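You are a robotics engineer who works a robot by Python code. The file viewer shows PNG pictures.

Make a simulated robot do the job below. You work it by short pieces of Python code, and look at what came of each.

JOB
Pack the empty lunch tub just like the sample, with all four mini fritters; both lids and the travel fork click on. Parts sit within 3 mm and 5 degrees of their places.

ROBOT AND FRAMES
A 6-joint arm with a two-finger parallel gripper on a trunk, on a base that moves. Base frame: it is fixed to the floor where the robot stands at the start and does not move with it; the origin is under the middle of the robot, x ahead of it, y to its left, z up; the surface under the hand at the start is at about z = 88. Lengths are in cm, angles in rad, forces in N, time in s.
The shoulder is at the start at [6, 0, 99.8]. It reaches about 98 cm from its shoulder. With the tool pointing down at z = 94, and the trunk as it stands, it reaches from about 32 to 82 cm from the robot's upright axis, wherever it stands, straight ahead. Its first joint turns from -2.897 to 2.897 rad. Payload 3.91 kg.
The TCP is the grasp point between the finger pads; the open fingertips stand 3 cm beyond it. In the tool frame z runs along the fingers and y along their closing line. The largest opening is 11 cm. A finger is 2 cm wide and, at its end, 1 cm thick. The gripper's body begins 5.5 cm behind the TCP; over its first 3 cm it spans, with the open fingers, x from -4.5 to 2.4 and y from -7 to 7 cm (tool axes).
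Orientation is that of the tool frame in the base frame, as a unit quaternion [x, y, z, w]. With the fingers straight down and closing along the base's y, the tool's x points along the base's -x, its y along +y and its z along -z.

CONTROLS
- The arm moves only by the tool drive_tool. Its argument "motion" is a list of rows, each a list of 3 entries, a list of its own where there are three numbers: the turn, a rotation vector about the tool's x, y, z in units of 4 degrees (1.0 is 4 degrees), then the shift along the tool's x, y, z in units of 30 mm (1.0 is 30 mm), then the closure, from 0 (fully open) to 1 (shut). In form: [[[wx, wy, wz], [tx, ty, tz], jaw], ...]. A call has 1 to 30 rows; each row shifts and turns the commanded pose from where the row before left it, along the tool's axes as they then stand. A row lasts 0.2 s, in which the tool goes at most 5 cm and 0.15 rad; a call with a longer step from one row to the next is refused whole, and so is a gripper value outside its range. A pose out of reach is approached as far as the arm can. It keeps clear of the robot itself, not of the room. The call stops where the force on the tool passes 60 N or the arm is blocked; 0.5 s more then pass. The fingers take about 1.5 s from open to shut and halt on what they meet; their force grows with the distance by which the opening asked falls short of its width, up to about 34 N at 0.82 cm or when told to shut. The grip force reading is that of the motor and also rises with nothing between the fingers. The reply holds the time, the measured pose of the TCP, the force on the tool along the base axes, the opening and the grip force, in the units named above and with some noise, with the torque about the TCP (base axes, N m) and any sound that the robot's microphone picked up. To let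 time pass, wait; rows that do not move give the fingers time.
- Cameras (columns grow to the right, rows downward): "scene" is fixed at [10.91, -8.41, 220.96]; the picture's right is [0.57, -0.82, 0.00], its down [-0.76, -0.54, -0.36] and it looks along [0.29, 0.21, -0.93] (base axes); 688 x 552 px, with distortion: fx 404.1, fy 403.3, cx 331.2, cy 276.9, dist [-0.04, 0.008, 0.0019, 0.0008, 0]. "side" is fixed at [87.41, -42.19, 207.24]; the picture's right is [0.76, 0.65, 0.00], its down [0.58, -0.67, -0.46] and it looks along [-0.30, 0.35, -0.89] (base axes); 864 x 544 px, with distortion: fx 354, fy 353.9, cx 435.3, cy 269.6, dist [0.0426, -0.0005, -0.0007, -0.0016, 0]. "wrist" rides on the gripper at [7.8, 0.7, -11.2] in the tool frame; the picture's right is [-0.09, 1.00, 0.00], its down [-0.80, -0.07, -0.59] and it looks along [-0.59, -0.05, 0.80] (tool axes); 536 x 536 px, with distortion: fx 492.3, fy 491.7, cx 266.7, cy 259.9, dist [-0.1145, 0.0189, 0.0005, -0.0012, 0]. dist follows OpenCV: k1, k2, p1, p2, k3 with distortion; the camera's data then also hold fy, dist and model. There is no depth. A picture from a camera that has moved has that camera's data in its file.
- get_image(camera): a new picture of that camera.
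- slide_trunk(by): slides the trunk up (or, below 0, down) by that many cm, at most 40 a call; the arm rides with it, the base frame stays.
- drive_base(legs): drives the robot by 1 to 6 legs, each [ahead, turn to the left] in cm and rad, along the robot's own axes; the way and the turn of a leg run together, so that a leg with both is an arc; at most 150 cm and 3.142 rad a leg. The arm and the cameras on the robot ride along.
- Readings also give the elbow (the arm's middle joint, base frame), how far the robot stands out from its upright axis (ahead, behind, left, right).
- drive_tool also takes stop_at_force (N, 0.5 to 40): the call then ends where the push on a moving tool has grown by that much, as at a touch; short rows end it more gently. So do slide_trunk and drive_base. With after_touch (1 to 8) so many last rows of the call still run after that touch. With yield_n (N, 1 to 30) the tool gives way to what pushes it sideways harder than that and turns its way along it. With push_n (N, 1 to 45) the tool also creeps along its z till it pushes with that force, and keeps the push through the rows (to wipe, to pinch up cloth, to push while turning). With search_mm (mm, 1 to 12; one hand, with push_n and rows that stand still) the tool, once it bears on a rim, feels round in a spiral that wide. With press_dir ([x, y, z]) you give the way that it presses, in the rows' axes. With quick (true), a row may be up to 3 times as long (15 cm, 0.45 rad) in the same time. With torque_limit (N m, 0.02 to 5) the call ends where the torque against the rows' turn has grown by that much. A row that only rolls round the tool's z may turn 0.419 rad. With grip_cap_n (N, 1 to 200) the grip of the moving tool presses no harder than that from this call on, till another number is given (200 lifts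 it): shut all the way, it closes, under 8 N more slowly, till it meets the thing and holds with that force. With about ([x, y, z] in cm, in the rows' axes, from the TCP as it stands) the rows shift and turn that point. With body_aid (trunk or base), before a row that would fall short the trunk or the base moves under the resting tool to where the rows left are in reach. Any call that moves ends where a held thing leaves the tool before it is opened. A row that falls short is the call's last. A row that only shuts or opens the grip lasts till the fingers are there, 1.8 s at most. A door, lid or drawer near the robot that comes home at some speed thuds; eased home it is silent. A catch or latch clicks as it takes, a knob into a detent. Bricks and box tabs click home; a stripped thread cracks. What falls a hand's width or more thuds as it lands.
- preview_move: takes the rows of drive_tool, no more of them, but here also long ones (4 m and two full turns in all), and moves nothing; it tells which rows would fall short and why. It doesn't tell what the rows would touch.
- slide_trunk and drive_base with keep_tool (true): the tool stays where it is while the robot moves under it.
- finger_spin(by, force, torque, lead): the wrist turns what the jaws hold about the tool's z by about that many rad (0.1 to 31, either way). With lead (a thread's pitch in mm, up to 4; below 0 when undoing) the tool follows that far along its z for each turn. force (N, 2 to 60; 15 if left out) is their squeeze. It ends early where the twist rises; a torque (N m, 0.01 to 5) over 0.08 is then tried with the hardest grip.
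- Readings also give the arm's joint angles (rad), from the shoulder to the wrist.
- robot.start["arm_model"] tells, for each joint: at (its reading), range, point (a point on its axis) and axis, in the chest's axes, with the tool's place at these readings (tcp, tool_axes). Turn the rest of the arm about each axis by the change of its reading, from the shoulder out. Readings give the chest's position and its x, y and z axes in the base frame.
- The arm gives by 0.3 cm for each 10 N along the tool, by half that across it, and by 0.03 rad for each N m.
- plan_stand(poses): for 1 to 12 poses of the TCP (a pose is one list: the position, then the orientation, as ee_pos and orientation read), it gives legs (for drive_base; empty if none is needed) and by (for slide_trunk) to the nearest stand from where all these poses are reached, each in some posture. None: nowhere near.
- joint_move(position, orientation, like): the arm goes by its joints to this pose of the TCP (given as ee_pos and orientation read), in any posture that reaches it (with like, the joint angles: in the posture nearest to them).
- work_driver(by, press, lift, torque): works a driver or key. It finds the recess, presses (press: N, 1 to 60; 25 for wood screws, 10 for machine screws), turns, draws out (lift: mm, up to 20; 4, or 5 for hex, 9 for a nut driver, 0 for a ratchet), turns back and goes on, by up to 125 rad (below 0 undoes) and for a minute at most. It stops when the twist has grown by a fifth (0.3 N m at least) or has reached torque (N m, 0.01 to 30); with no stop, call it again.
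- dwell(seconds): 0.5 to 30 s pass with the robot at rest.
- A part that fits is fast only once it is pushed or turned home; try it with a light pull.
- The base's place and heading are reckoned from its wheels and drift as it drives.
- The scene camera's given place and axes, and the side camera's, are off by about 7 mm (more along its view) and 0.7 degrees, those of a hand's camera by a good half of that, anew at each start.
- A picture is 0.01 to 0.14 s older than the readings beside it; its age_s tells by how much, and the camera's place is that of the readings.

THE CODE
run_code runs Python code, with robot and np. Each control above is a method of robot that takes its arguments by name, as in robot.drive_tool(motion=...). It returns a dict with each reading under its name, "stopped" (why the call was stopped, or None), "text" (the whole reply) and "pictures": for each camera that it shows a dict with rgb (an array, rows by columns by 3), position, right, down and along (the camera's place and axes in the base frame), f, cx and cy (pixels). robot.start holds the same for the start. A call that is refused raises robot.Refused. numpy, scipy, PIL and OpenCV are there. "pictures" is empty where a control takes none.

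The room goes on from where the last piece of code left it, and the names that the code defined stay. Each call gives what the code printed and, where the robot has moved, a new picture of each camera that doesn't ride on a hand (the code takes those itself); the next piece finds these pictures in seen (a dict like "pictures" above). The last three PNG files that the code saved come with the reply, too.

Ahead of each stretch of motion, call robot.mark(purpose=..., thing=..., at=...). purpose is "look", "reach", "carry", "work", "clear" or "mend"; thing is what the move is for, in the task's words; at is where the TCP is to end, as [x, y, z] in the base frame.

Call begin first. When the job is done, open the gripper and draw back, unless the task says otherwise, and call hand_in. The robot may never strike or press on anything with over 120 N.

Request:
begin()

```text
The code runs in /workdir/runs/start0.
clock: 0.0
ee_pos: [34.22, -25.96, 115.34]
orientation: [-0.001, 1.0, 0.0, 0.0]
ft_force: [0.7, -1.0, 0.2]
torque: [0.01, -0.01, 0.0]
opening: 11.01
grasp_force: 0.0
joint angles: [0.744, -0.061, 0.0, 1.843, 0.0, 1.36, -0.744]
elbow: [6.86, -0.87, 139.95]
trunk travel left (down, up): [-42.3, 18.7]
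robot x, y, heading: [-0.18, 0.33, 0.001]
stands out: [39.7, 26.0, 26.3, 32.9]
chest position: [-0.07, 0.03, 99.92]
chest axes: [[1.0, 0.0001, 0.0], [-0.0001, 1.0, 0.0], [0.0, 0.0, 1.0]]
at 0 s; pictures: scene, side
```

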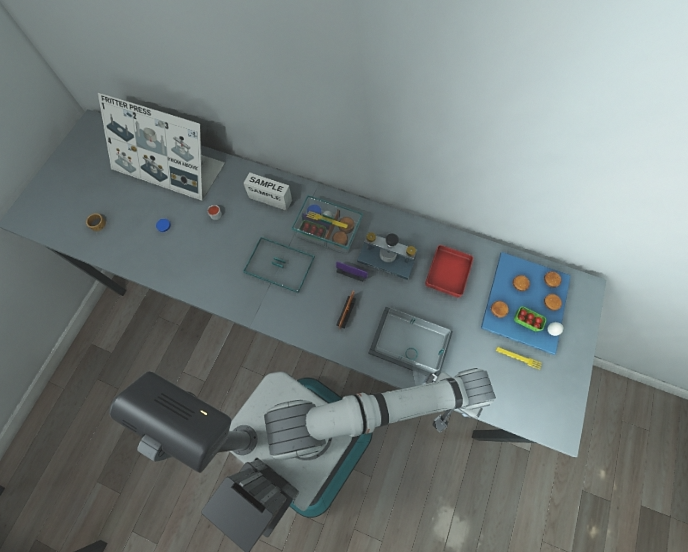

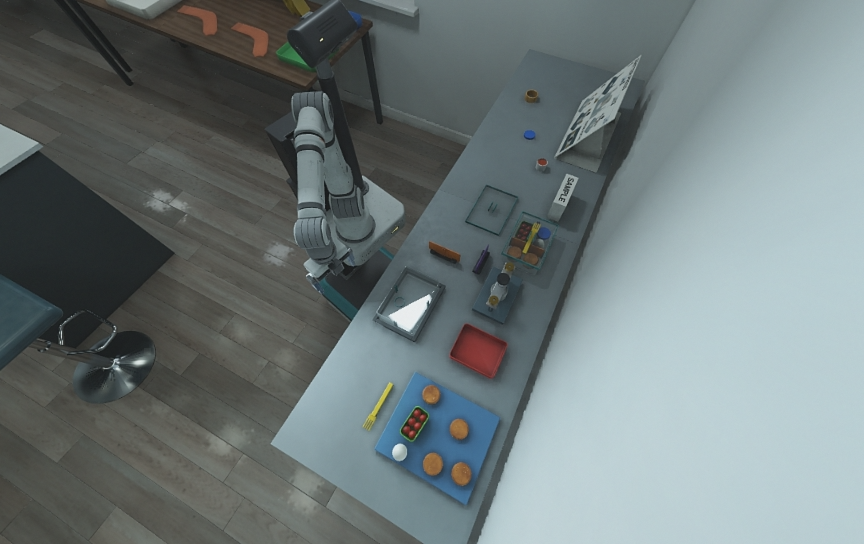

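```python
from PIL import Image
import cv2
print(robot.start.keys())
P=robot.start['pictures']
for k,v in P.items(): print(k,{a:(b if a!='rgb' else b.shape) for a,b in v.items()})
print(robot.start['arm_model'])
def crop(p,x0,y0,x1,y1,s,name):
    im=Image.fromarray(p['rgb'] if isinstance(p,dict) else p).crop((x0,y0,x1,y1)).resize((int((x1-x0)*s),int((y1-y0)*s)),Image.BICUBIC); im.save(name)
crop(P['scene'],230,160,430,340,6,'a.png')
crop(P['side'],420,170,600,330,6,'b.png')
crop(P['side'],350,250,530,510,5,'c.png')
```

```text
dict_keys(['stopped', 'text', 'clock', 'ee_pos', 'orientation', 'ft_force', 'torque', 'opening', 'grasp_force', 'joint angles', 'elbow', 'trunk travel left (down, up)', 'robot x, y, heading', 'stands out', 'chest position', 'chest axes', 'pictures', 'arm_model'])
scene {'position': array([ 10.91,  -8.41, 220.96]), 'right': array([ 0.5743, -0.8186,  0.    ]), 'down': array([-0.7636, -0.5358, -0.3603]), 'along': array([ 0.2949,  0.2069, -0.9328]), 'f': 404.1, 'cx': 331.2, 'cy': 276.9, 'fy': 403.3, 'dist': array([-0.04  ,  0.008 ,  0.0019,  0.0008,  0.    ]), 'model': 'radial', 'age_s': 0.031, 'rgb': (552, 688, 3)}
wrist {'position': array([ 26.28, -25.24, 126.55]), 'right': array([8.780e-02, 9.961e-01, 8.000e-04]), 'down': array([ 0.8012, -0.0711,  0.5942]), 'along': array([ 0.5919, -0.0515, -0.8044]), 'f': 492.3, 'cx': 266.7, 'cy': 259.9, 'fy': 491.7, 'dist': array([-0.1145,  0.0189,  0.0005, -0.0012,  0.    ]), 'model': 'radial', 'age_s': 0.035, 'rgb': (536, 536, 3)}
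side {'position': array([ 87.41, -42.19, 207.24]), 'right': array([0.7583, 0.6519, 0.    ]), 'down': array([ 0.5777, -0.672 , -0.4634]), 'along': array([-0.3021,  0.3514, -0.8862]), 'f': 354.0, 'cx': 435.3, 'cy': 269.6, 'fy': 353.9, 'dist': array([ 0.0426, -0.0005, -0.0007, -0.0016,  0.    ]), 'model': 'radial', 'age_s': 0.016, 'rgb': (544, 864, 3)}
{'at': [0.74334, -0.06021, 0.0, 1.84272, 0.0, 1.35926, -0.74334], 'range': [[-2.86234, 2.86234], [-1.46608, 2.05949], [0.0, 0.0], [0.03491, 2.56563], [-2.86234, 2.86234], [-2.00713, 2.00713], [-3.00197, 3.00197]], 'point': [[6.0, 0.0, -15.98], [6.0, 0.0, 0.02], [5.46, 0.49, 11.99], [7.0, -0.92, 40.17], [16.11, -9.29, 41.38], [34.21, -25.94, 36.09], [34.21, -25.94, 29.09]], 'axis': [[0.0, 0.0, -1.0], [0.6768, 0.7362, 0.0], [0.0, 0.0, 0.0], [0.6768, 0.7362, 0.0], [0.7198, -0.6617, -0.2101], [0.6768, 0.7362, 0.0], [-0.0001, 0.0, -1.0]], 'slides': [False, False, False, False, False, False, False], 'tcp': [34.21, -25.94, 15.59], 'tool_axes': [[-1.0, 0.0, 0.0001], [0.0, 1.0, 0.0], [-0.0001, 0.0, -1.0]]}
at 0 s; pictures: a.png, b.png, c.png
```

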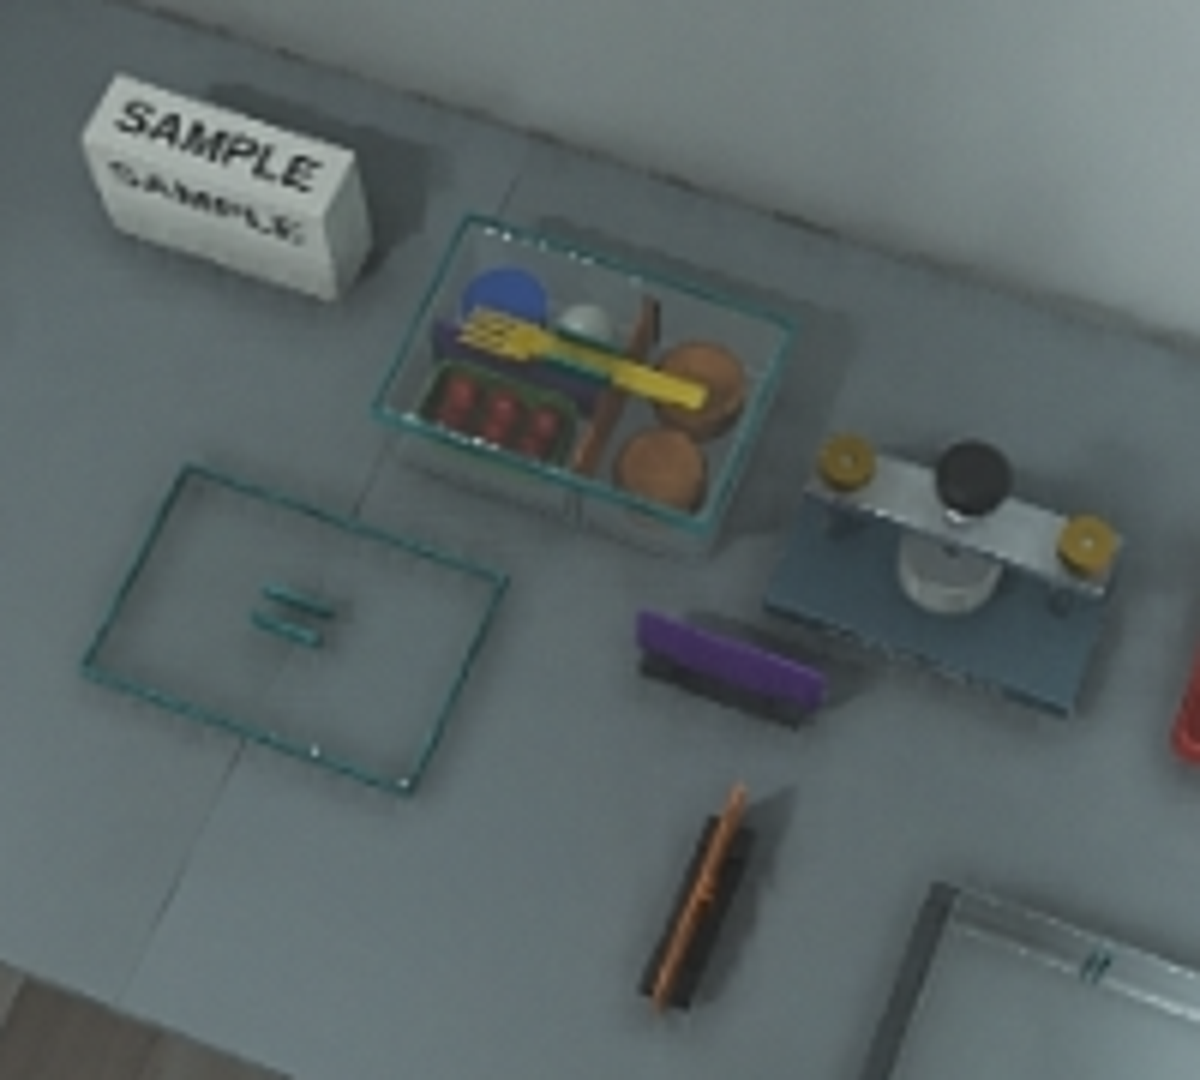

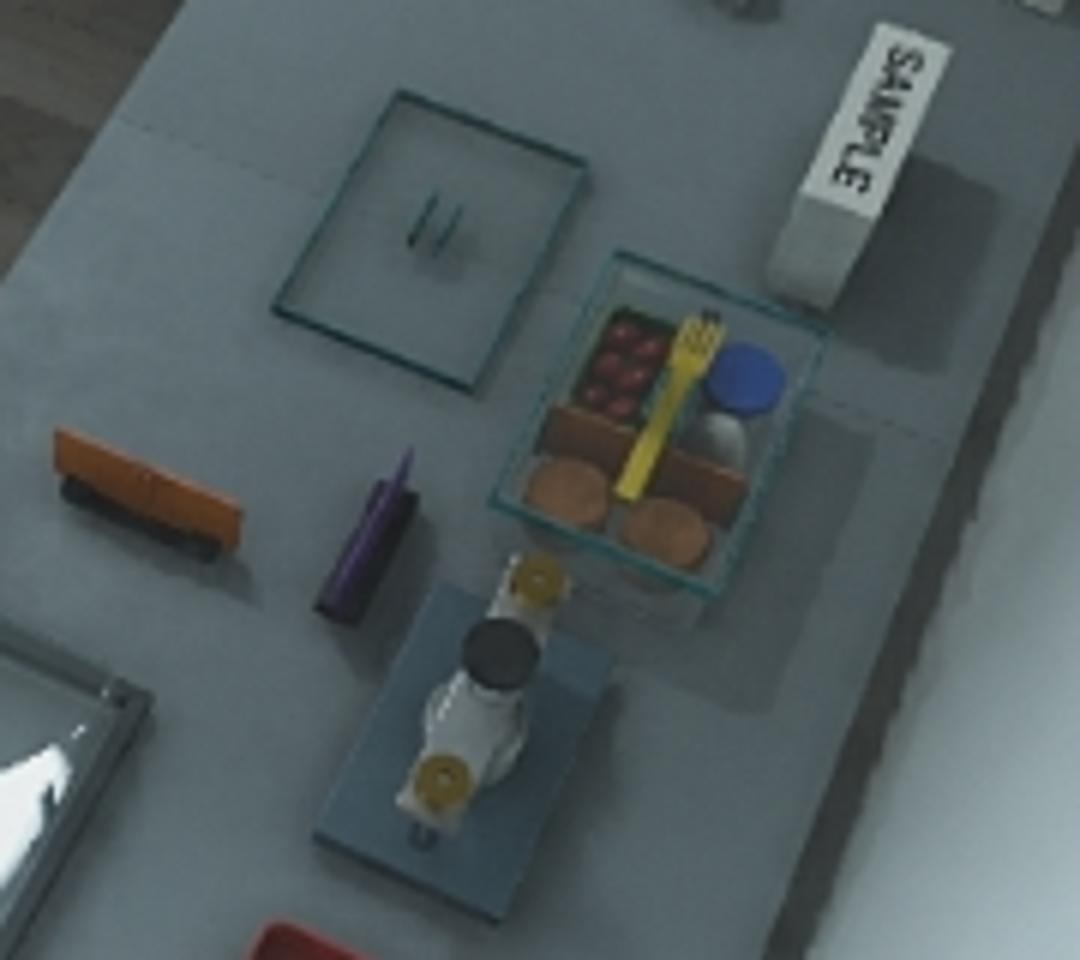

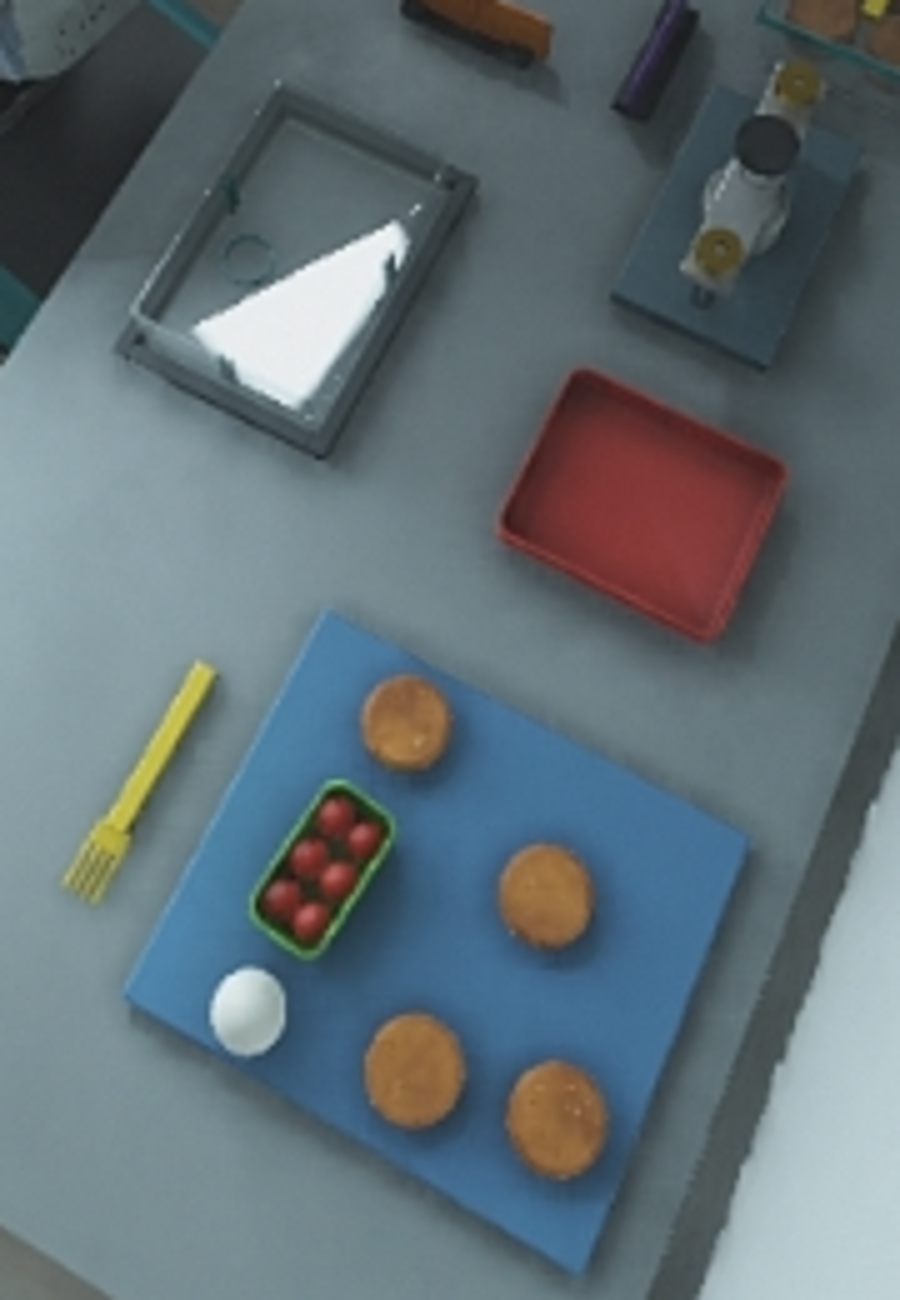

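```python
crop(P['wrist'],0,0,536,536,2,'a.png')
crop(P['scene'],70,80,250,250,6,'b.png')
crop(P['scene'],350,230,590,400,5,'c.png')
```

```text
at 0 s; pictures: a.png, b.png, c.png
```

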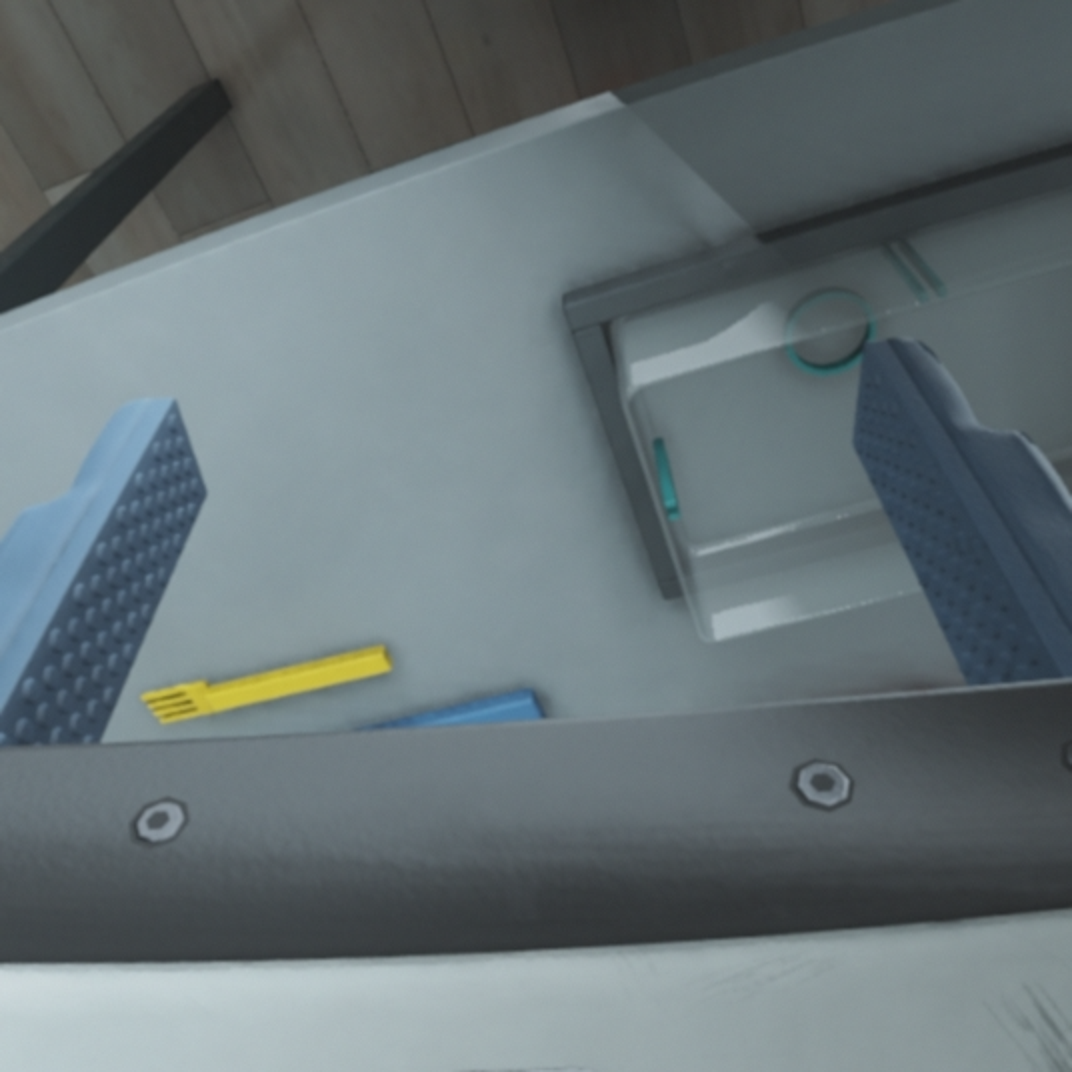

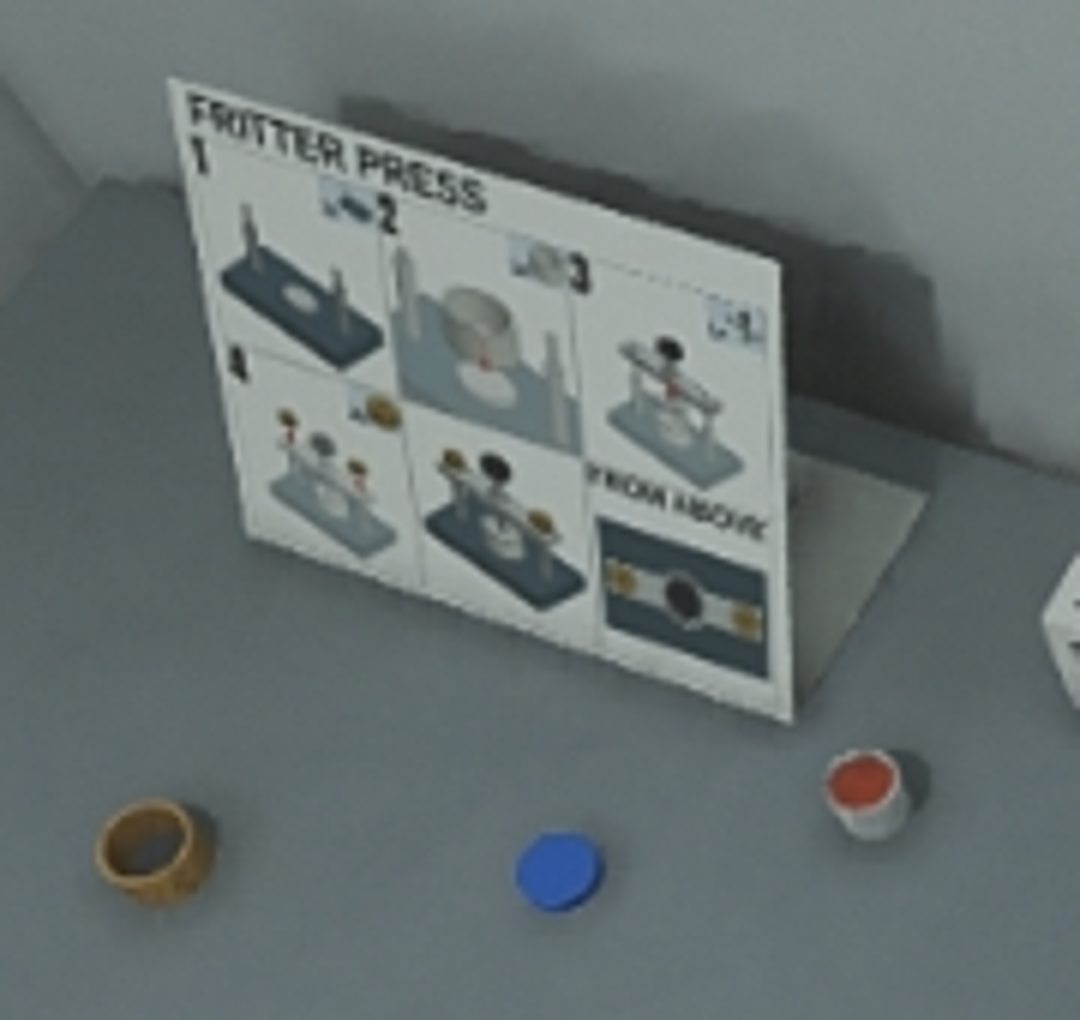

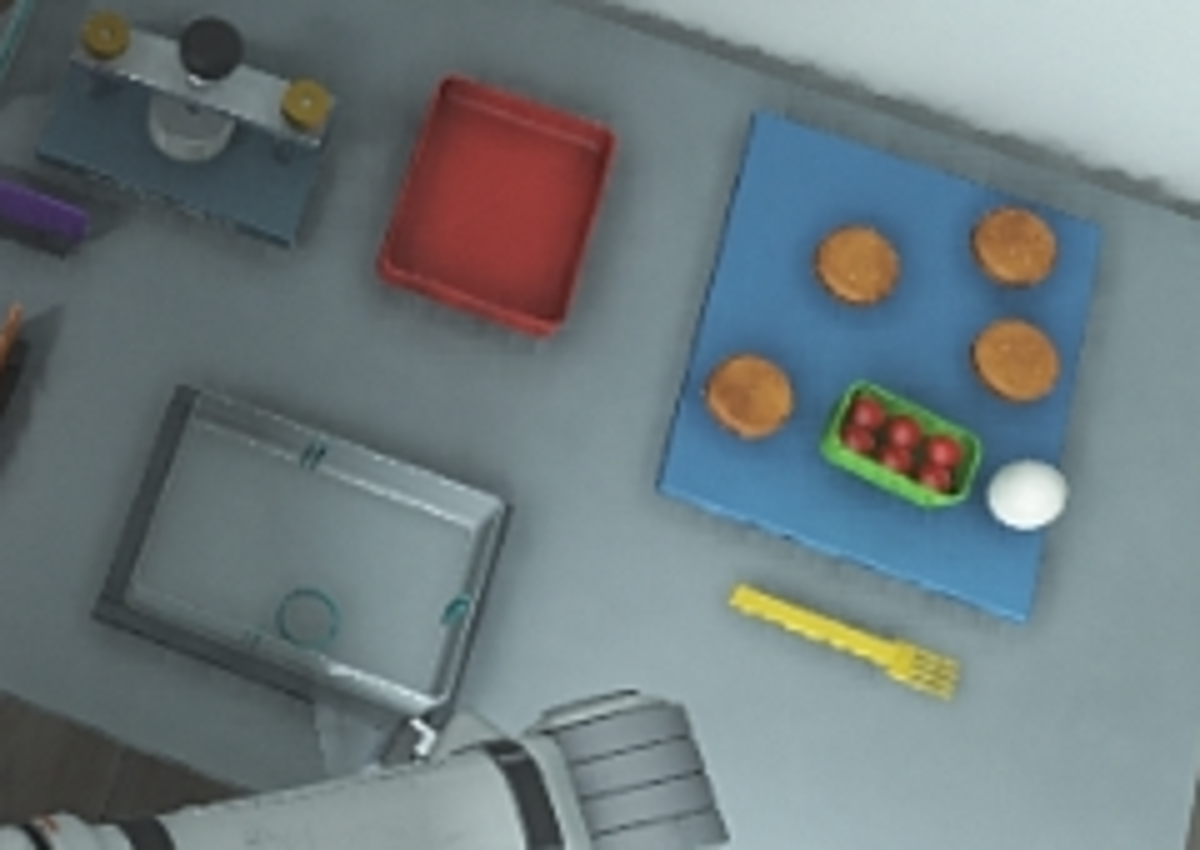

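```python
from scipy.spatial.transform import Rotation as Rot
from scipy.optimize import least_squares
np.set_printoptions(precision=3,suppress=True,linewidth=150)
def KD(p): return np.array([[p['f'],0,p['cx']],[0,p.get('fy',p['f']),p['cy']],[0,0,1.]]),np.array(p['dist'],float)
def RC(p):
    R=np.array([p['right'],p['down'],p['along']],float).T
    u,s,vt=np.linalg.svd(R); return u@vt
def ray(p,uv):
    K,D=KD(p)
    n=cv2.undistortPointsIter(np.array(uv,float).reshape(-1,1,2),K,D,None,None,(3,50,1e-9)).reshape(-1,2)
    d=np.c_[n,np.ones(len(n))]@RC(p).T
    d/=np.linalg.norm(d,axis=1)[:,None]
    return d[0] if np.ndim(uv)==1 else d
def onz(p,uv,z):
    d=ray(p,uv); o=np.array(p['position'])
    t=(z-o[2])/d[...,2]
    return o+d*np.asarray(t)[...,None]
def proj(p,X):
    K,D=KD(p); X=np.array(X,float)
    c=(X.reshape(-1,3)-p['position'])@RC(p)
    x=c[:,0]/c[:,2]; y=c[:,1]/c[:,2]; r2=x*x+y*y
    rad=1+D[0]*r2+D[1]*r2*r2+D[4]*r2**3
    xd=x*rad+2*D[2]*x*y+D[3]*(r2+2*x*x); yd=y*rad+D[2]*(r2+2*y*y)+2*D[3]*x*y
    uv=np.c_[K[0,0]*xd+K[0,2],K[1,1]*yd+K[1,2]]
    return uv.reshape(X.shape[:-1]+(2,))
def tri(obs):
    A=np.zeros((3,3));b=np.zeros(3)
    for p,uv in obs:
        d=ray(p,uv);M=np.eye(3)-np.outer(d,d);A+=M;b+=M@p['position']
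    X=np.linalg.solve(A,b)
    return X,[np.round(proj(p,X)-np.array(uv),1).tolist() for p,uv in obs]
def avg(cam,n=8):
    ps=[robot.get_image(camera=cam) for i in range(n)]
    ps=[q['pictures'][cam] if 'pictures' in q else q for q in ps]
    p=dict(ps[-1]); p['rgbf']=np.mean([q['rgb'].astype(float) for q in ps],0); p['rgb']=p['rgbf'].round().astype(np.uint8)
    for k in ['position','right','down','along']: p[k]=np.mean([q[k] for q in ps],0)
    return p
sc,sd=P['scene'],P['side']
def cp(x0,y0,s): return lambda u,v:(x0+(u+.5)/s-.5,y0+(v+.5)/s-.5)
A=cp(230,160,6);B=cp(420,170,6);C=cp(350,250,5);E=cp(350,230,5);F=cp(70,80,6)
pairs={'lid1':(A(188,466),B(400,92)),}
pairs={'lid_bl':(A(188,466),B(587,162)),'lid_fl':(A(84,670),B(400,92)),'lid_fr':(A(408,793),B(274,311)),'lid_br':(A(508,577),B(471,388)),
's_bl':(A(470,216),B(832,332)),'s_fl':(A(373,412),B(617,252)),'s_fr':(A(709,531),B(491,501)),'s_br':(A(797,322),B(718,596)),
's_blue':(A(505,302),B(745,378)),'s_frit_f':(A(660,467),B(567,490)),'s_frit_b':(A(700,382),B(667,533)),'s_forkend':(A(704,396),B(626,497)),
'or_f':(A(657,1012),B(56,430)),'or_b':(A(740,788),B(243,514)),'pu_l':(A(640,610),B(411,450)),
'knob':(A(974,476),B(500,652)),'nut1':(A(848,461),B(539,579)),'nut2':(A(1089,543),B(444,779)),
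'board_fl':(E(658,487),C(328,609)),'board_bl':(E(757,112),C(750,842)),'board_br':(E(1101,227),C(582,1275)),'board_fr':(E(1026,620),C(125,995)),
'f1':(E(750,395),C(406,722)),'f2':(E(858,264),C(546,895)),'f3':(E(1016,360),C(414,1070)),'f4':(E(1016,246),C(557,1120)),
'egg':(E(1027,495),C(248,1010)),'forkend':(E(735,595),C(207,665)),'forktip':(E(956,682),C(82,892)),
'fr_fl':(E(95,613),C(283,88)),'fr_bl':(E(180,385),C(477,178)),'fr_br':(E(511,505),C(325,455)),'ring':(E(308,618),C(248,258)),
'cup':(F(862,780),(542,162)),'cuplid':(F(558,868),(529.5,134.5)),'basket':(E(902,443),C(323,869))}
for k,(a,b) in pairs.items(): print(k,*tri([(sc,a),(sd,b)]))
```

```text
lid_bl [50.836 51.181 90.399] [[-1.1, -2.7], [-2.3, 1.4]]
lid_fl [37.055 48.09  89.94 ] [[-1.3, -2.9], [-2.4, 1.4]]
lid_fr [41.846 27.955 89.587] [[-1.2, -2.6], [-2.2, 1.2]]
lid_br [55.8   30.888 90.665] [[-1.1, -2.5], [-2.2, 1.2]]
s_bl [71.963 45.15  96.339] [[-1.0, -2.8], [-2.7, 1.5]]
s_fl [58.15  42.076 95.787] [[-1.1, -2.7], [-2.4, 1.4]]
s_fr [62.915 21.66  96.005] [[-1.2, -2.7], [-2.5, 1.3]]
s_br [76.909 24.85  96.509] [[-1.0, -2.4], [-2.4, 1.2]]
s_blue [69.383 40.755 93.826] [[-0.9, -2.4], [-2.3, 1.3]]
s_frit_f [65.566 26.768 93.753] [[-1.0, -2.4], [-2.2, 1.2]]
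s_frit_b [71.833 28.237 93.47 ] [[-1.1, -2.7], [-2.6, 1.4]]
s_forkend [69.208 26.292 97.527] [[-1.0, -2.5], [-2.4, 1.2]]
or_f [38.691  8.781 94.229] [[-2.0, -4.1], [-3.5, 1.6]]
or_b [51.568 11.899 94.421] [[-1.5, -3.0], [-2.7, 1.3]]
pu_l [56.879 22.172 94.995] [[-1.0, -2.3], [-2.1, 1.1]]
knob [ 70.558   9.872 103.805] [[-1.1, -2.5], [-2.5, 1.2]]
nut1 [ 68.994  16.636 100.6  ] [[-1.2, -2.6], [-2.6, 1.3]]
nut2 [ 72.221   3.084 100.881] [[-1.3, -2.7], [-2.7, 1.3]]
board_fl [ 66.466 -29.324  90.977] [[-2.0, -3.0], [-3.3, 1.5]]
board_bl [ 95.082 -22.673  90.955] [[-1.4, -2.4], [-2.9, 1.4]]
board_br [100.581 -46.223  91.706] [[-2.0, -2.5], [-3.6, 2.0]]
board_fr [ 72.223 -53.135  91.094] [[-2.6, -3.0], [-3.9, 2.0]]
f1 [ 74.977 -31.311  92.441] [[-1.9, -2.7], [-3.2, 1.5]]
f2 [ 87.553 -33.194  92.754] [[-1.8, -2.6], [-3.2, 1.6]]
f3 [ 87.475 -44.972  92.621] [[-2.1, -2.7], [-3.6, 1.9]]
f4 [ 95.052 -41.578  92.829] [[-2.0, -2.6], [-3.5, 1.8]]
egg [ 78.433 -48.866  94.079] [[-2.4, -2.8], [-3.8, 1.9]]
forkend [ 62.945 -36.834  90.817] [[-2.2, -3.0], [-3.4, 1.5]]
forktip [ 66.232 -51.146  90.435] [[-2.9, -3.4], [-4.2, 2.0]]
fr_fl [38.262 -3.311 90.515] [[-1.8, -3.2], [-2.9, 1.2]]
fr_bl [54.228  0.284 91.148] [[-1.5, -2.8], [-2.7, 1.2]]
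fr_br [ 59.652 -21.963  91.261] [[-1.8, -2.8], [-2.9, 1.3]]
ring [ 45.774 -14.869  90.66 ] [[-1.7, -2.9], [-2.8, 1.2]]
cup [48.924 71.595 92.716] [[-1.0, -2.5], [-2.0, 1.4]]
cuplid [34.284 84.97  89.763] [[-1.2, -2.6], [-2.0, 1.4]]
basket [ 76.836 -40.702  94.225] [[-2.0, -2.6], [-3.2, 1.6]]
at 0 s; pictures: none, as the robot has not moved
```

```python
r=robot.get_image(camera='scene'); print(r.keys(), r.get('text'))
sc0=avg('scene',12); sd0=avg('side',12); w0=avg('wrist',6)
crop(sc0,150,300,470,552,4,'a.png')
crop(sd0,240,70,460,350,4,'b.png')
crop(sd0,495,205,565,275,14,'c.png')
```

```text
dict_keys(['stopped', 'text', 'taken', 'pictures']) taken
at 0 s; pictures: a.png, b.png, c.png
```

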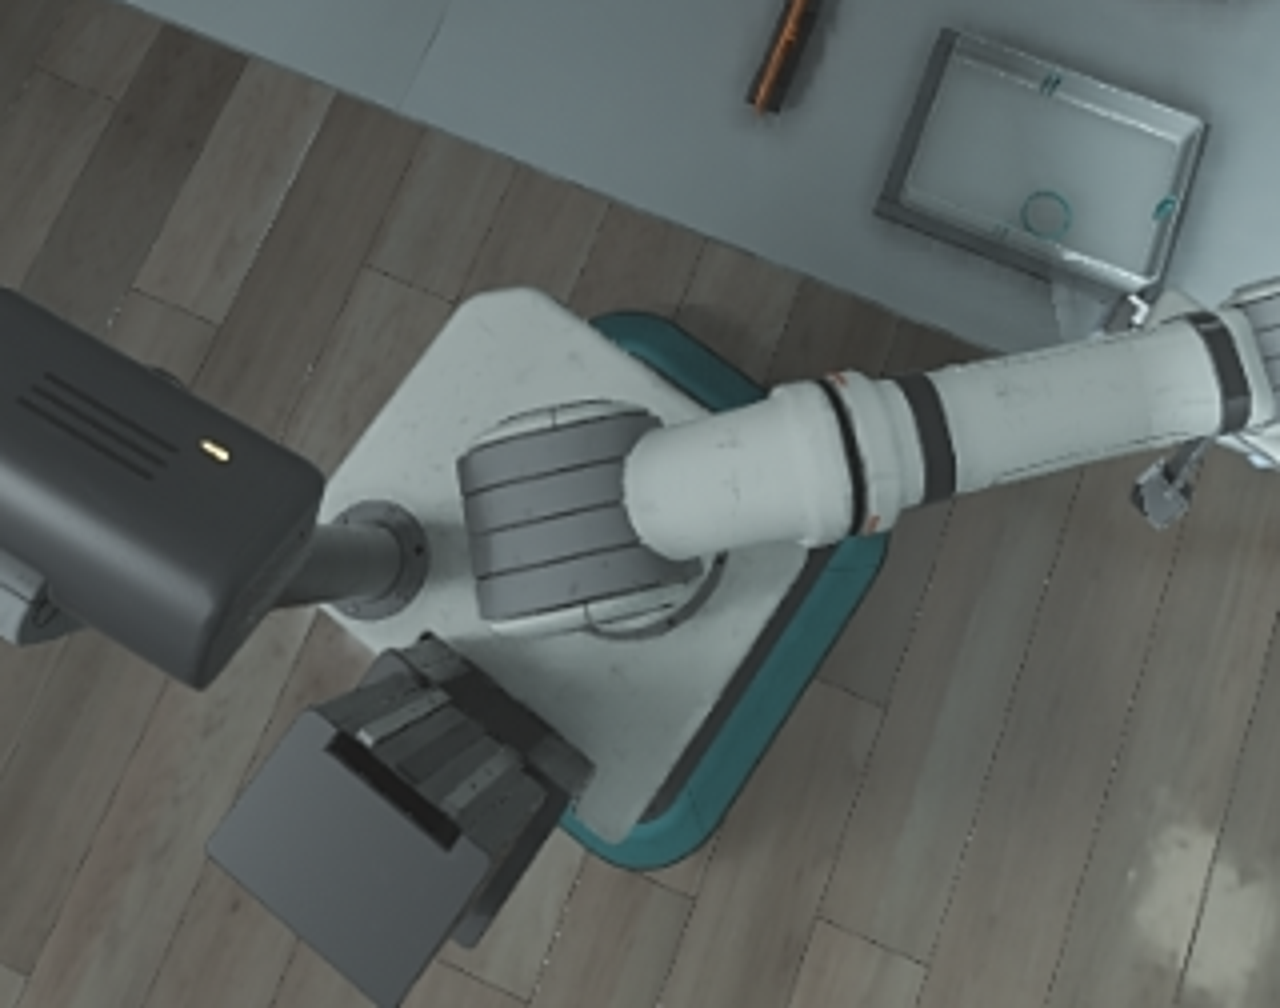

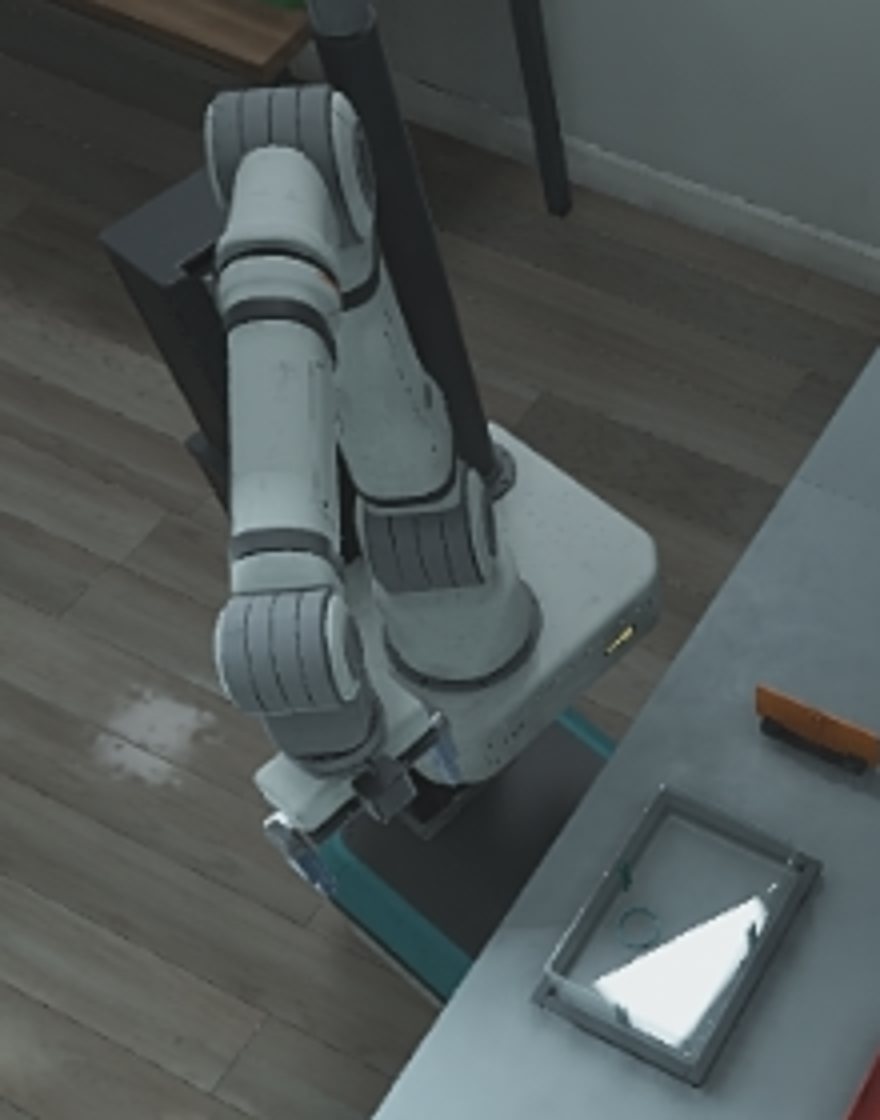

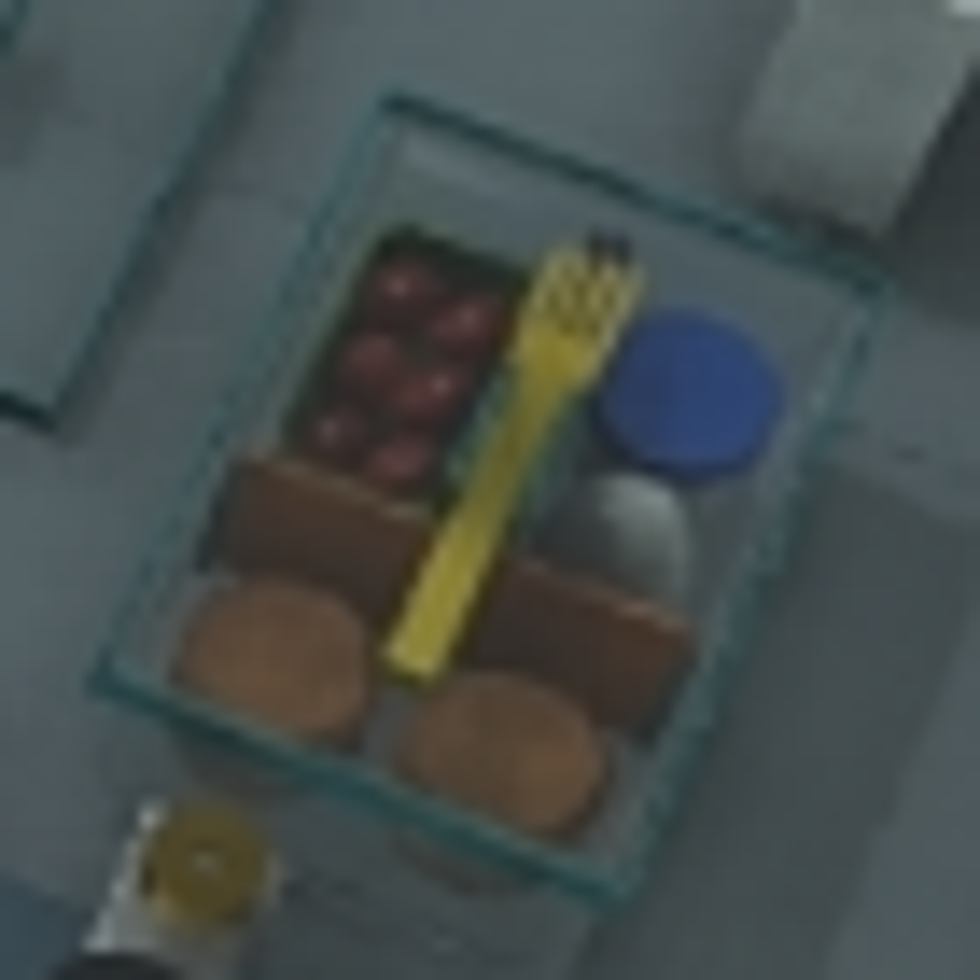

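```python
st=robot.start
R0=Rot.from_quat(st['orientation']).as_matrix(); p0=np.array(st['ee_pos'])
print(st['orientation'],st['ee_pos'],w0['position'],P['wrist']['position'])
print('mount',R0.T@(w0['position']-p0)); print(R0.T@RC(w0))
for y in(-5.5,5.5):
    for x in (1,-1): print(x,y,proj(w0,p0+R0@[x,y,3])*2+.5)
def enh(p,x0,y0,x1,y1,s,name,pts=None,lines=None,lo=0.3,hi=99.7):
    a=(p['rgbf'] if 'rgbf' in p else p['rgb']).astype(np.float32)[y0:y1,x0:x1]
    l,h=np.percentile(a,lo),np.percentile(a,hi)
    a=cv2.resize(a,None,fx=s,fy=s,interpolation=cv2.INTER_CUBIC)
    a=np.ascontiguousarray(np.clip((a-l)/(h-l)*255,0,255).astype(np.uint8))
    T=lambda uv:((np.array(uv)-[x0,y0]+.5)*s-.5)
    if pts is not None:
        for q in pts: cv2.drawMarker(a,tuple(T(q).round().astype(int).tolist()),(255,0,255),cv2.MARKER_CROSS,11,1)
    if lines is not None:
        for L in lines: cv2.polylines(a,[(T(L)*16).round().astype(np.int32)],False,(255,0,255),1,cv2.LINE_AA,4)
    if name: Image.fromarray(a).save(name)
    return a
enh(w0,270,60,536,340,4,'a.png')
enh(sc0,360,298,460,388,11,'b.png')
enh(sd0,368,260,453,347,12,'c.png',hi=85)
G=cp(150,300,4);H=cp(240,70,4)
print('chest FL',tri([(sc0,G(500,288)),(sd0,H(655,545))]))
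for q in [(500,288),(310,560),(620,845),(810,550),(715,412)]: print(onz(sc0,G(*q),84))
for q in [(640,312),(885,560),(650,868)]: print(onz(sc0,G(*q),25))
print('table',[onz(sc0,q,88) for q in [(0,227),(255,329),(577,457),(606,278),(88,110)]])
```

```text
[-0.001, 1.0, 0.0, 0.0] [34.22, -25.96, 115.34] [ 26.28 -25.24 126.55] [ 26.28 -25.24 126.55]
mount [  7.939   0.736 -11.21 ]
[[-0.09  -0.801 -0.592]
 [ 0.996 -0.073 -0.053]
 [-0.001 -0.594  0.804]]
1 -5.5 [191.732 372.05 ]
-1 -5.5 [224.196 473.041]
1 5.5 [871.938 316.6  ]
-1 5.5 [859.868 424.519]
chest FL (array([16.039, 18.483, 87.077]), [[-1.7, -3.5], [-2.7, 1.2]])
[15.573 17.941 84.   ]
[-9.957 17.216 84.   ]
[-11.931 -14.672  84.   ]
[ 13.477 -14.676  84.   ]
[17.764 -2.468 84.   ]
[24.94  13.959 25.   ]
[ 18.56  -24.909  25.   ]
[-21.693 -21.281  25.   ]
table [array([ -2.721, 136.407,  88.   ]), array([22.808, 31.272, 88.   ]), array([ 47.783, -74.247,  88.   ]), array([109.228, -59.624,  88.   ]), array([ 56.117, 151.617,  88.   ])]
at 0 s; pictures: a.png, b.png, c.png
```

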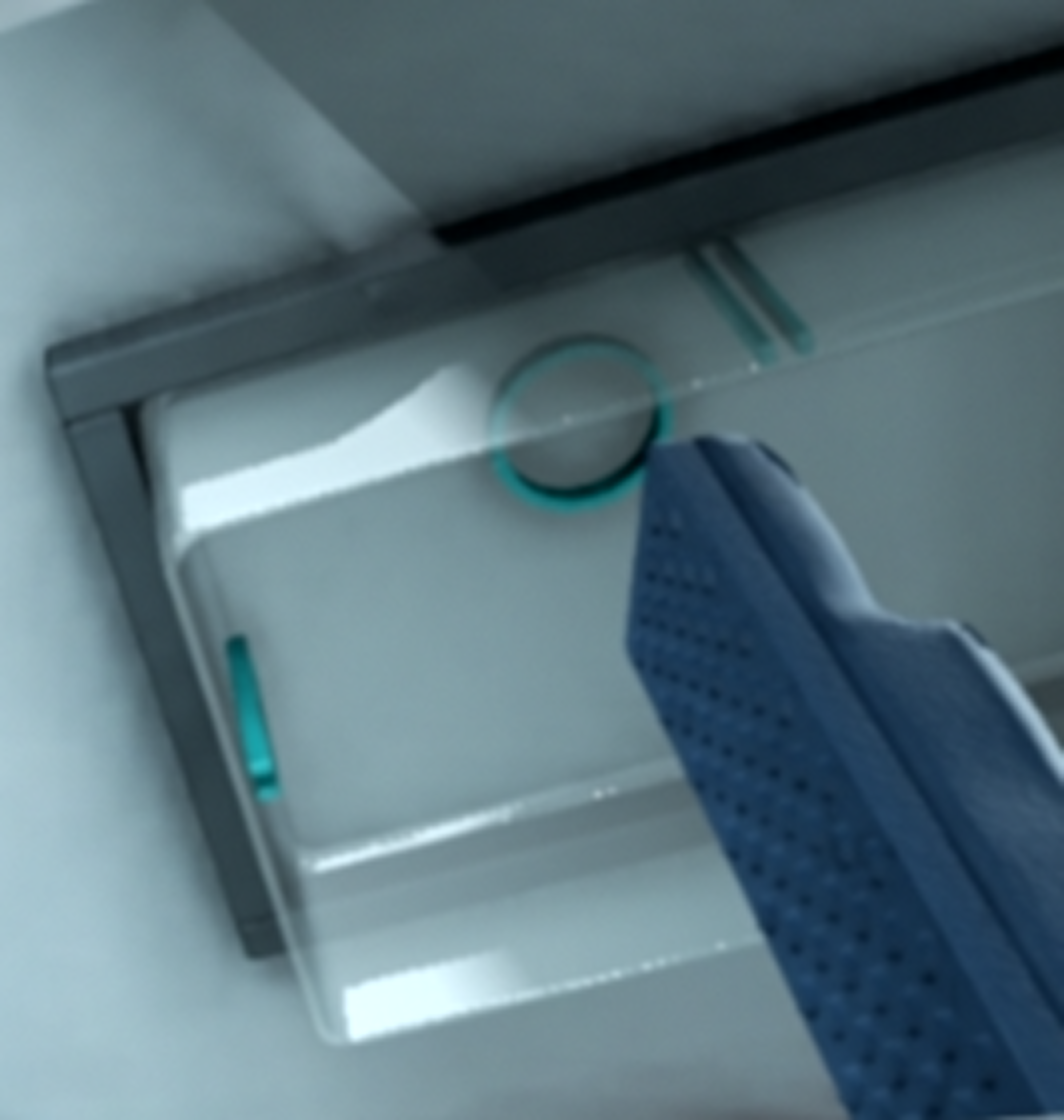

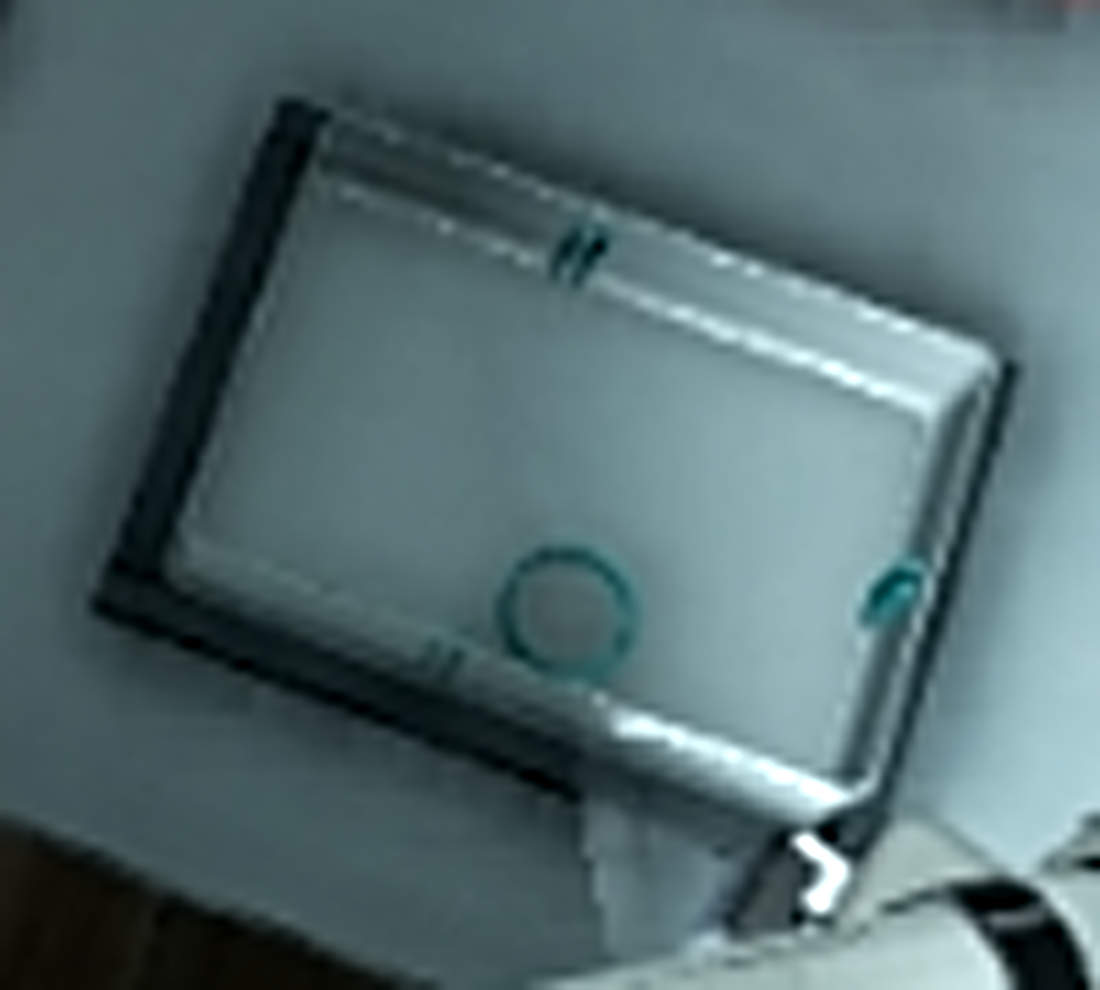

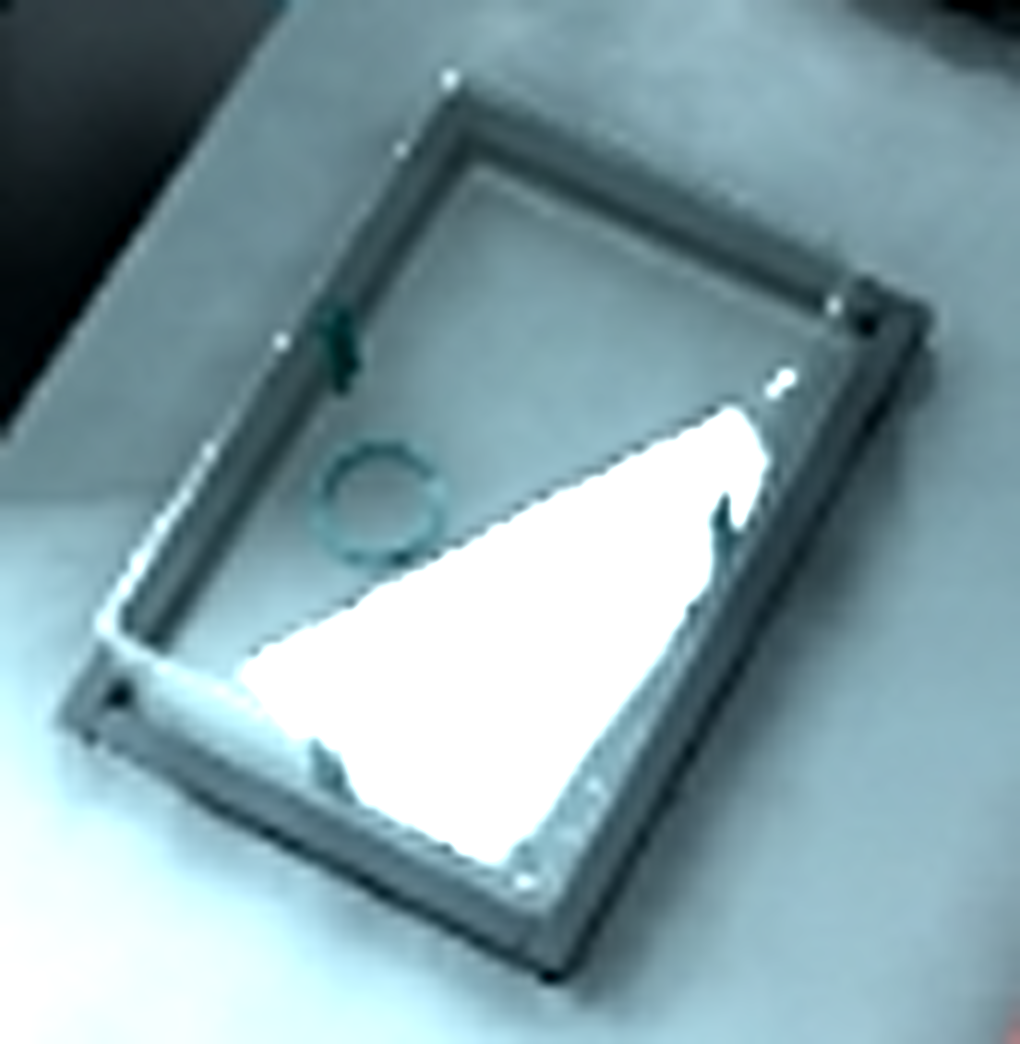

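```python
print('noise',np.std(w0['rgbf']-P['wrist']['rgb']),np.std(sc0['rgbf']-P['scene']['rgb']), np.std(w0['rgbf']-w0['rgb']))
W=cp(270,60,4);S2=cp(360,298,11);D2=cp(368,260,12);W2=cp(0,0,2)
OBS={k:{'sc':a,'sd':b} for k,(a,b) in pairs.items()}
del OBS['or_f'],OBS['cup'],OBS['cuplid']
OBS['ring']={'sc':S2(568,614),'sd':D2(379,505),'w0':W(581,426)}
OBS['fr_fl']={'sc':S2(94,598),'sd':D2(455,85)}
OBS['fr_bl']={'sc':S2(281,92),'sd':D2(936,310)}
OBS['fr_br']={'sc':S2(1020,362),'sd':D2(557,966),'w0':W(250,961)}
OBS['fr_fr']={'sd':D2(55,718),'w0':W(47,370)}
OBS['forkend']['w0']=W2(389,659); OBS['forktip']['w0']=W2(152,710); OBS['board_fl']['w0']=W2(533,702)
def offs(p,d):
    q=dict(p); R=RC(p)@Rot.from_rotvec(d[:3]).as_matrix()
    q['position']=np.array(p['position'])+RC(p)@d[3:6]; q['right'],q['down'],q['along']=R.T
    return q
FING=[((1,-1),W2(174,399)),((-1,-1),W2(207,492)),((1,1),W(650,446)),((-1,1),W(626,645))]
keys=list(OBS); VW={'sc':sc0,'sd':sd0,'w0':w0}
X0=np.array([tri([(VW[c],uv) for c,uv in OBS[k].items()])[0] for k in keys])
def res(x):
    V={'sc':offs(sc0,x[0:6]),'sd':offs(sd0,x[6:12]),'w0':offs(w0,x[12:18])}
    X=dict(zip(keys,x[20:].reshape(-1,3))); r=[]
    for k in keys:
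        for c,uv in OBS[k].items(): r+=list((proj(V[c],X[k])-uv)/(1.2 if c=='w0' else .3))
    r+=list(x[0:3]/.008)+list(x[3:6]/[.5,.5,.9])+list(x[6:9]/.008)+list(x[9:12]/[.5,.5,.9])+list(x[12:15]/.005)+list(x[15:18]/.3)
    for (sx,sy),uv in FING: r+=list((proj(V['w0'],p0+R0@[sx*x[18],sy*5.5,x[19]])-uv)/1.5)
    r+=[(x[19]-3)/.1]
    for g in (['lid_bl','lid_fl','lid_fr','lid_br'],['s_bl','s_fl','s_fr','s_br'],['fr_bl','fr_fl','fr_fr','fr_br'],['board_bl','board_fl','board_fr','board_br'],['f1','f2','f3','f4']):
        z=np.array([X[k][2] for k in g]); r+=list((z-z.mean())/.05)
    r+=[(X['lid_fl'][2]-X['ring'][2])/.3,(X['forktip'][2]-X['ring'][2])/.3]
    return np.array(r)
s=least_squares(res,np.r_[np.zeros(18),1,3,X0.ravel()],loss='soft_l1')
print(s.x[:18].reshape(3,6),s.x[18:20],s.cost)
XX=dict(zip(keys,s.x[20:].reshape(-1,3)))
for k in keys: print(k,XX[k])
SC=offs(sc0,s.x[0:6]);SD=offs(sd0,s.x[6:12]);dW=s.x[12:18].copy(); dSC=s.x[:6].copy(); dSD=s.x[6:12].copy()
enh(sc0,325,250,385,335,12,'a.png')
enh(sd0,420,230,500,285,14,'b.png')
```

```text
noise 0.8329041446406119 0.7977737901143334 0.29669990899826154
[[ 0.005 -0.011  0.003 -0.364  0.113  0.413]
 [-0.001 -0.005  0.001  0.139  0.227 -0.002]
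 [ 0.001 -0.001  0.     0.228 -0.361  0.208]] [0.922 2.956] 23.620024754875022
lid_bl [50.369 53.324 88.059]
lid_fl [36.361 49.916 88.046]
lid_fr [41.216 29.391 88.041]
lid_br [55.448 32.746 88.064]
s_bl [71.902 47.265 93.926]
s_fl [57.783 43.842 93.912]
s_fr [62.652 23.178 93.914]
s_br [76.953 26.63  93.93 ]
s_blue [69.231 42.696 91.561]
s_frit_f [65.359 28.454 91.459]
s_frit_b [71.742 29.992 91.094]
s_forkend [69.067 27.958 95.296]
or_b [51.132 13.237 92.262]
pu_l [56.54  23.743 92.783]
knob [ 70.459  11.234 101.627]
nut1 [68.861 18.123 98.393]
nut2 [72.165  4.365 98.551]
board_fl [ 66.386 -28.607  88.176]
board_bl [ 95.528 -21.797  88.15 ]
board_br [101.365 -45.85   88.163]
board_fr [ 72.27  -52.864  88.162]
f1 [ 75.046 -30.614  89.547]
f2 [ 87.938 -32.521  89.549]
f3 [ 87.849 -44.546  89.539]
f4 [ 95.64  -41.085  89.542]
egg [ 78.61  -48.526  91.109]
forkend [ 62.778 -36.229  88.035]
forktip [ 66.133 -50.811  87.704]
fr_fl [37.491 -2.194 88.697]
fr_bl [53.999  1.694 88.693]
fr_br [ 59.279 -21.261  88.712]
ring [ 45.315 -13.982  88.017]
basket [ 76.961 -40.202  91.307]
fr_fr [ 42.894 -25.249  88.692]
at 0 s; pictures: a.png, b.png
```

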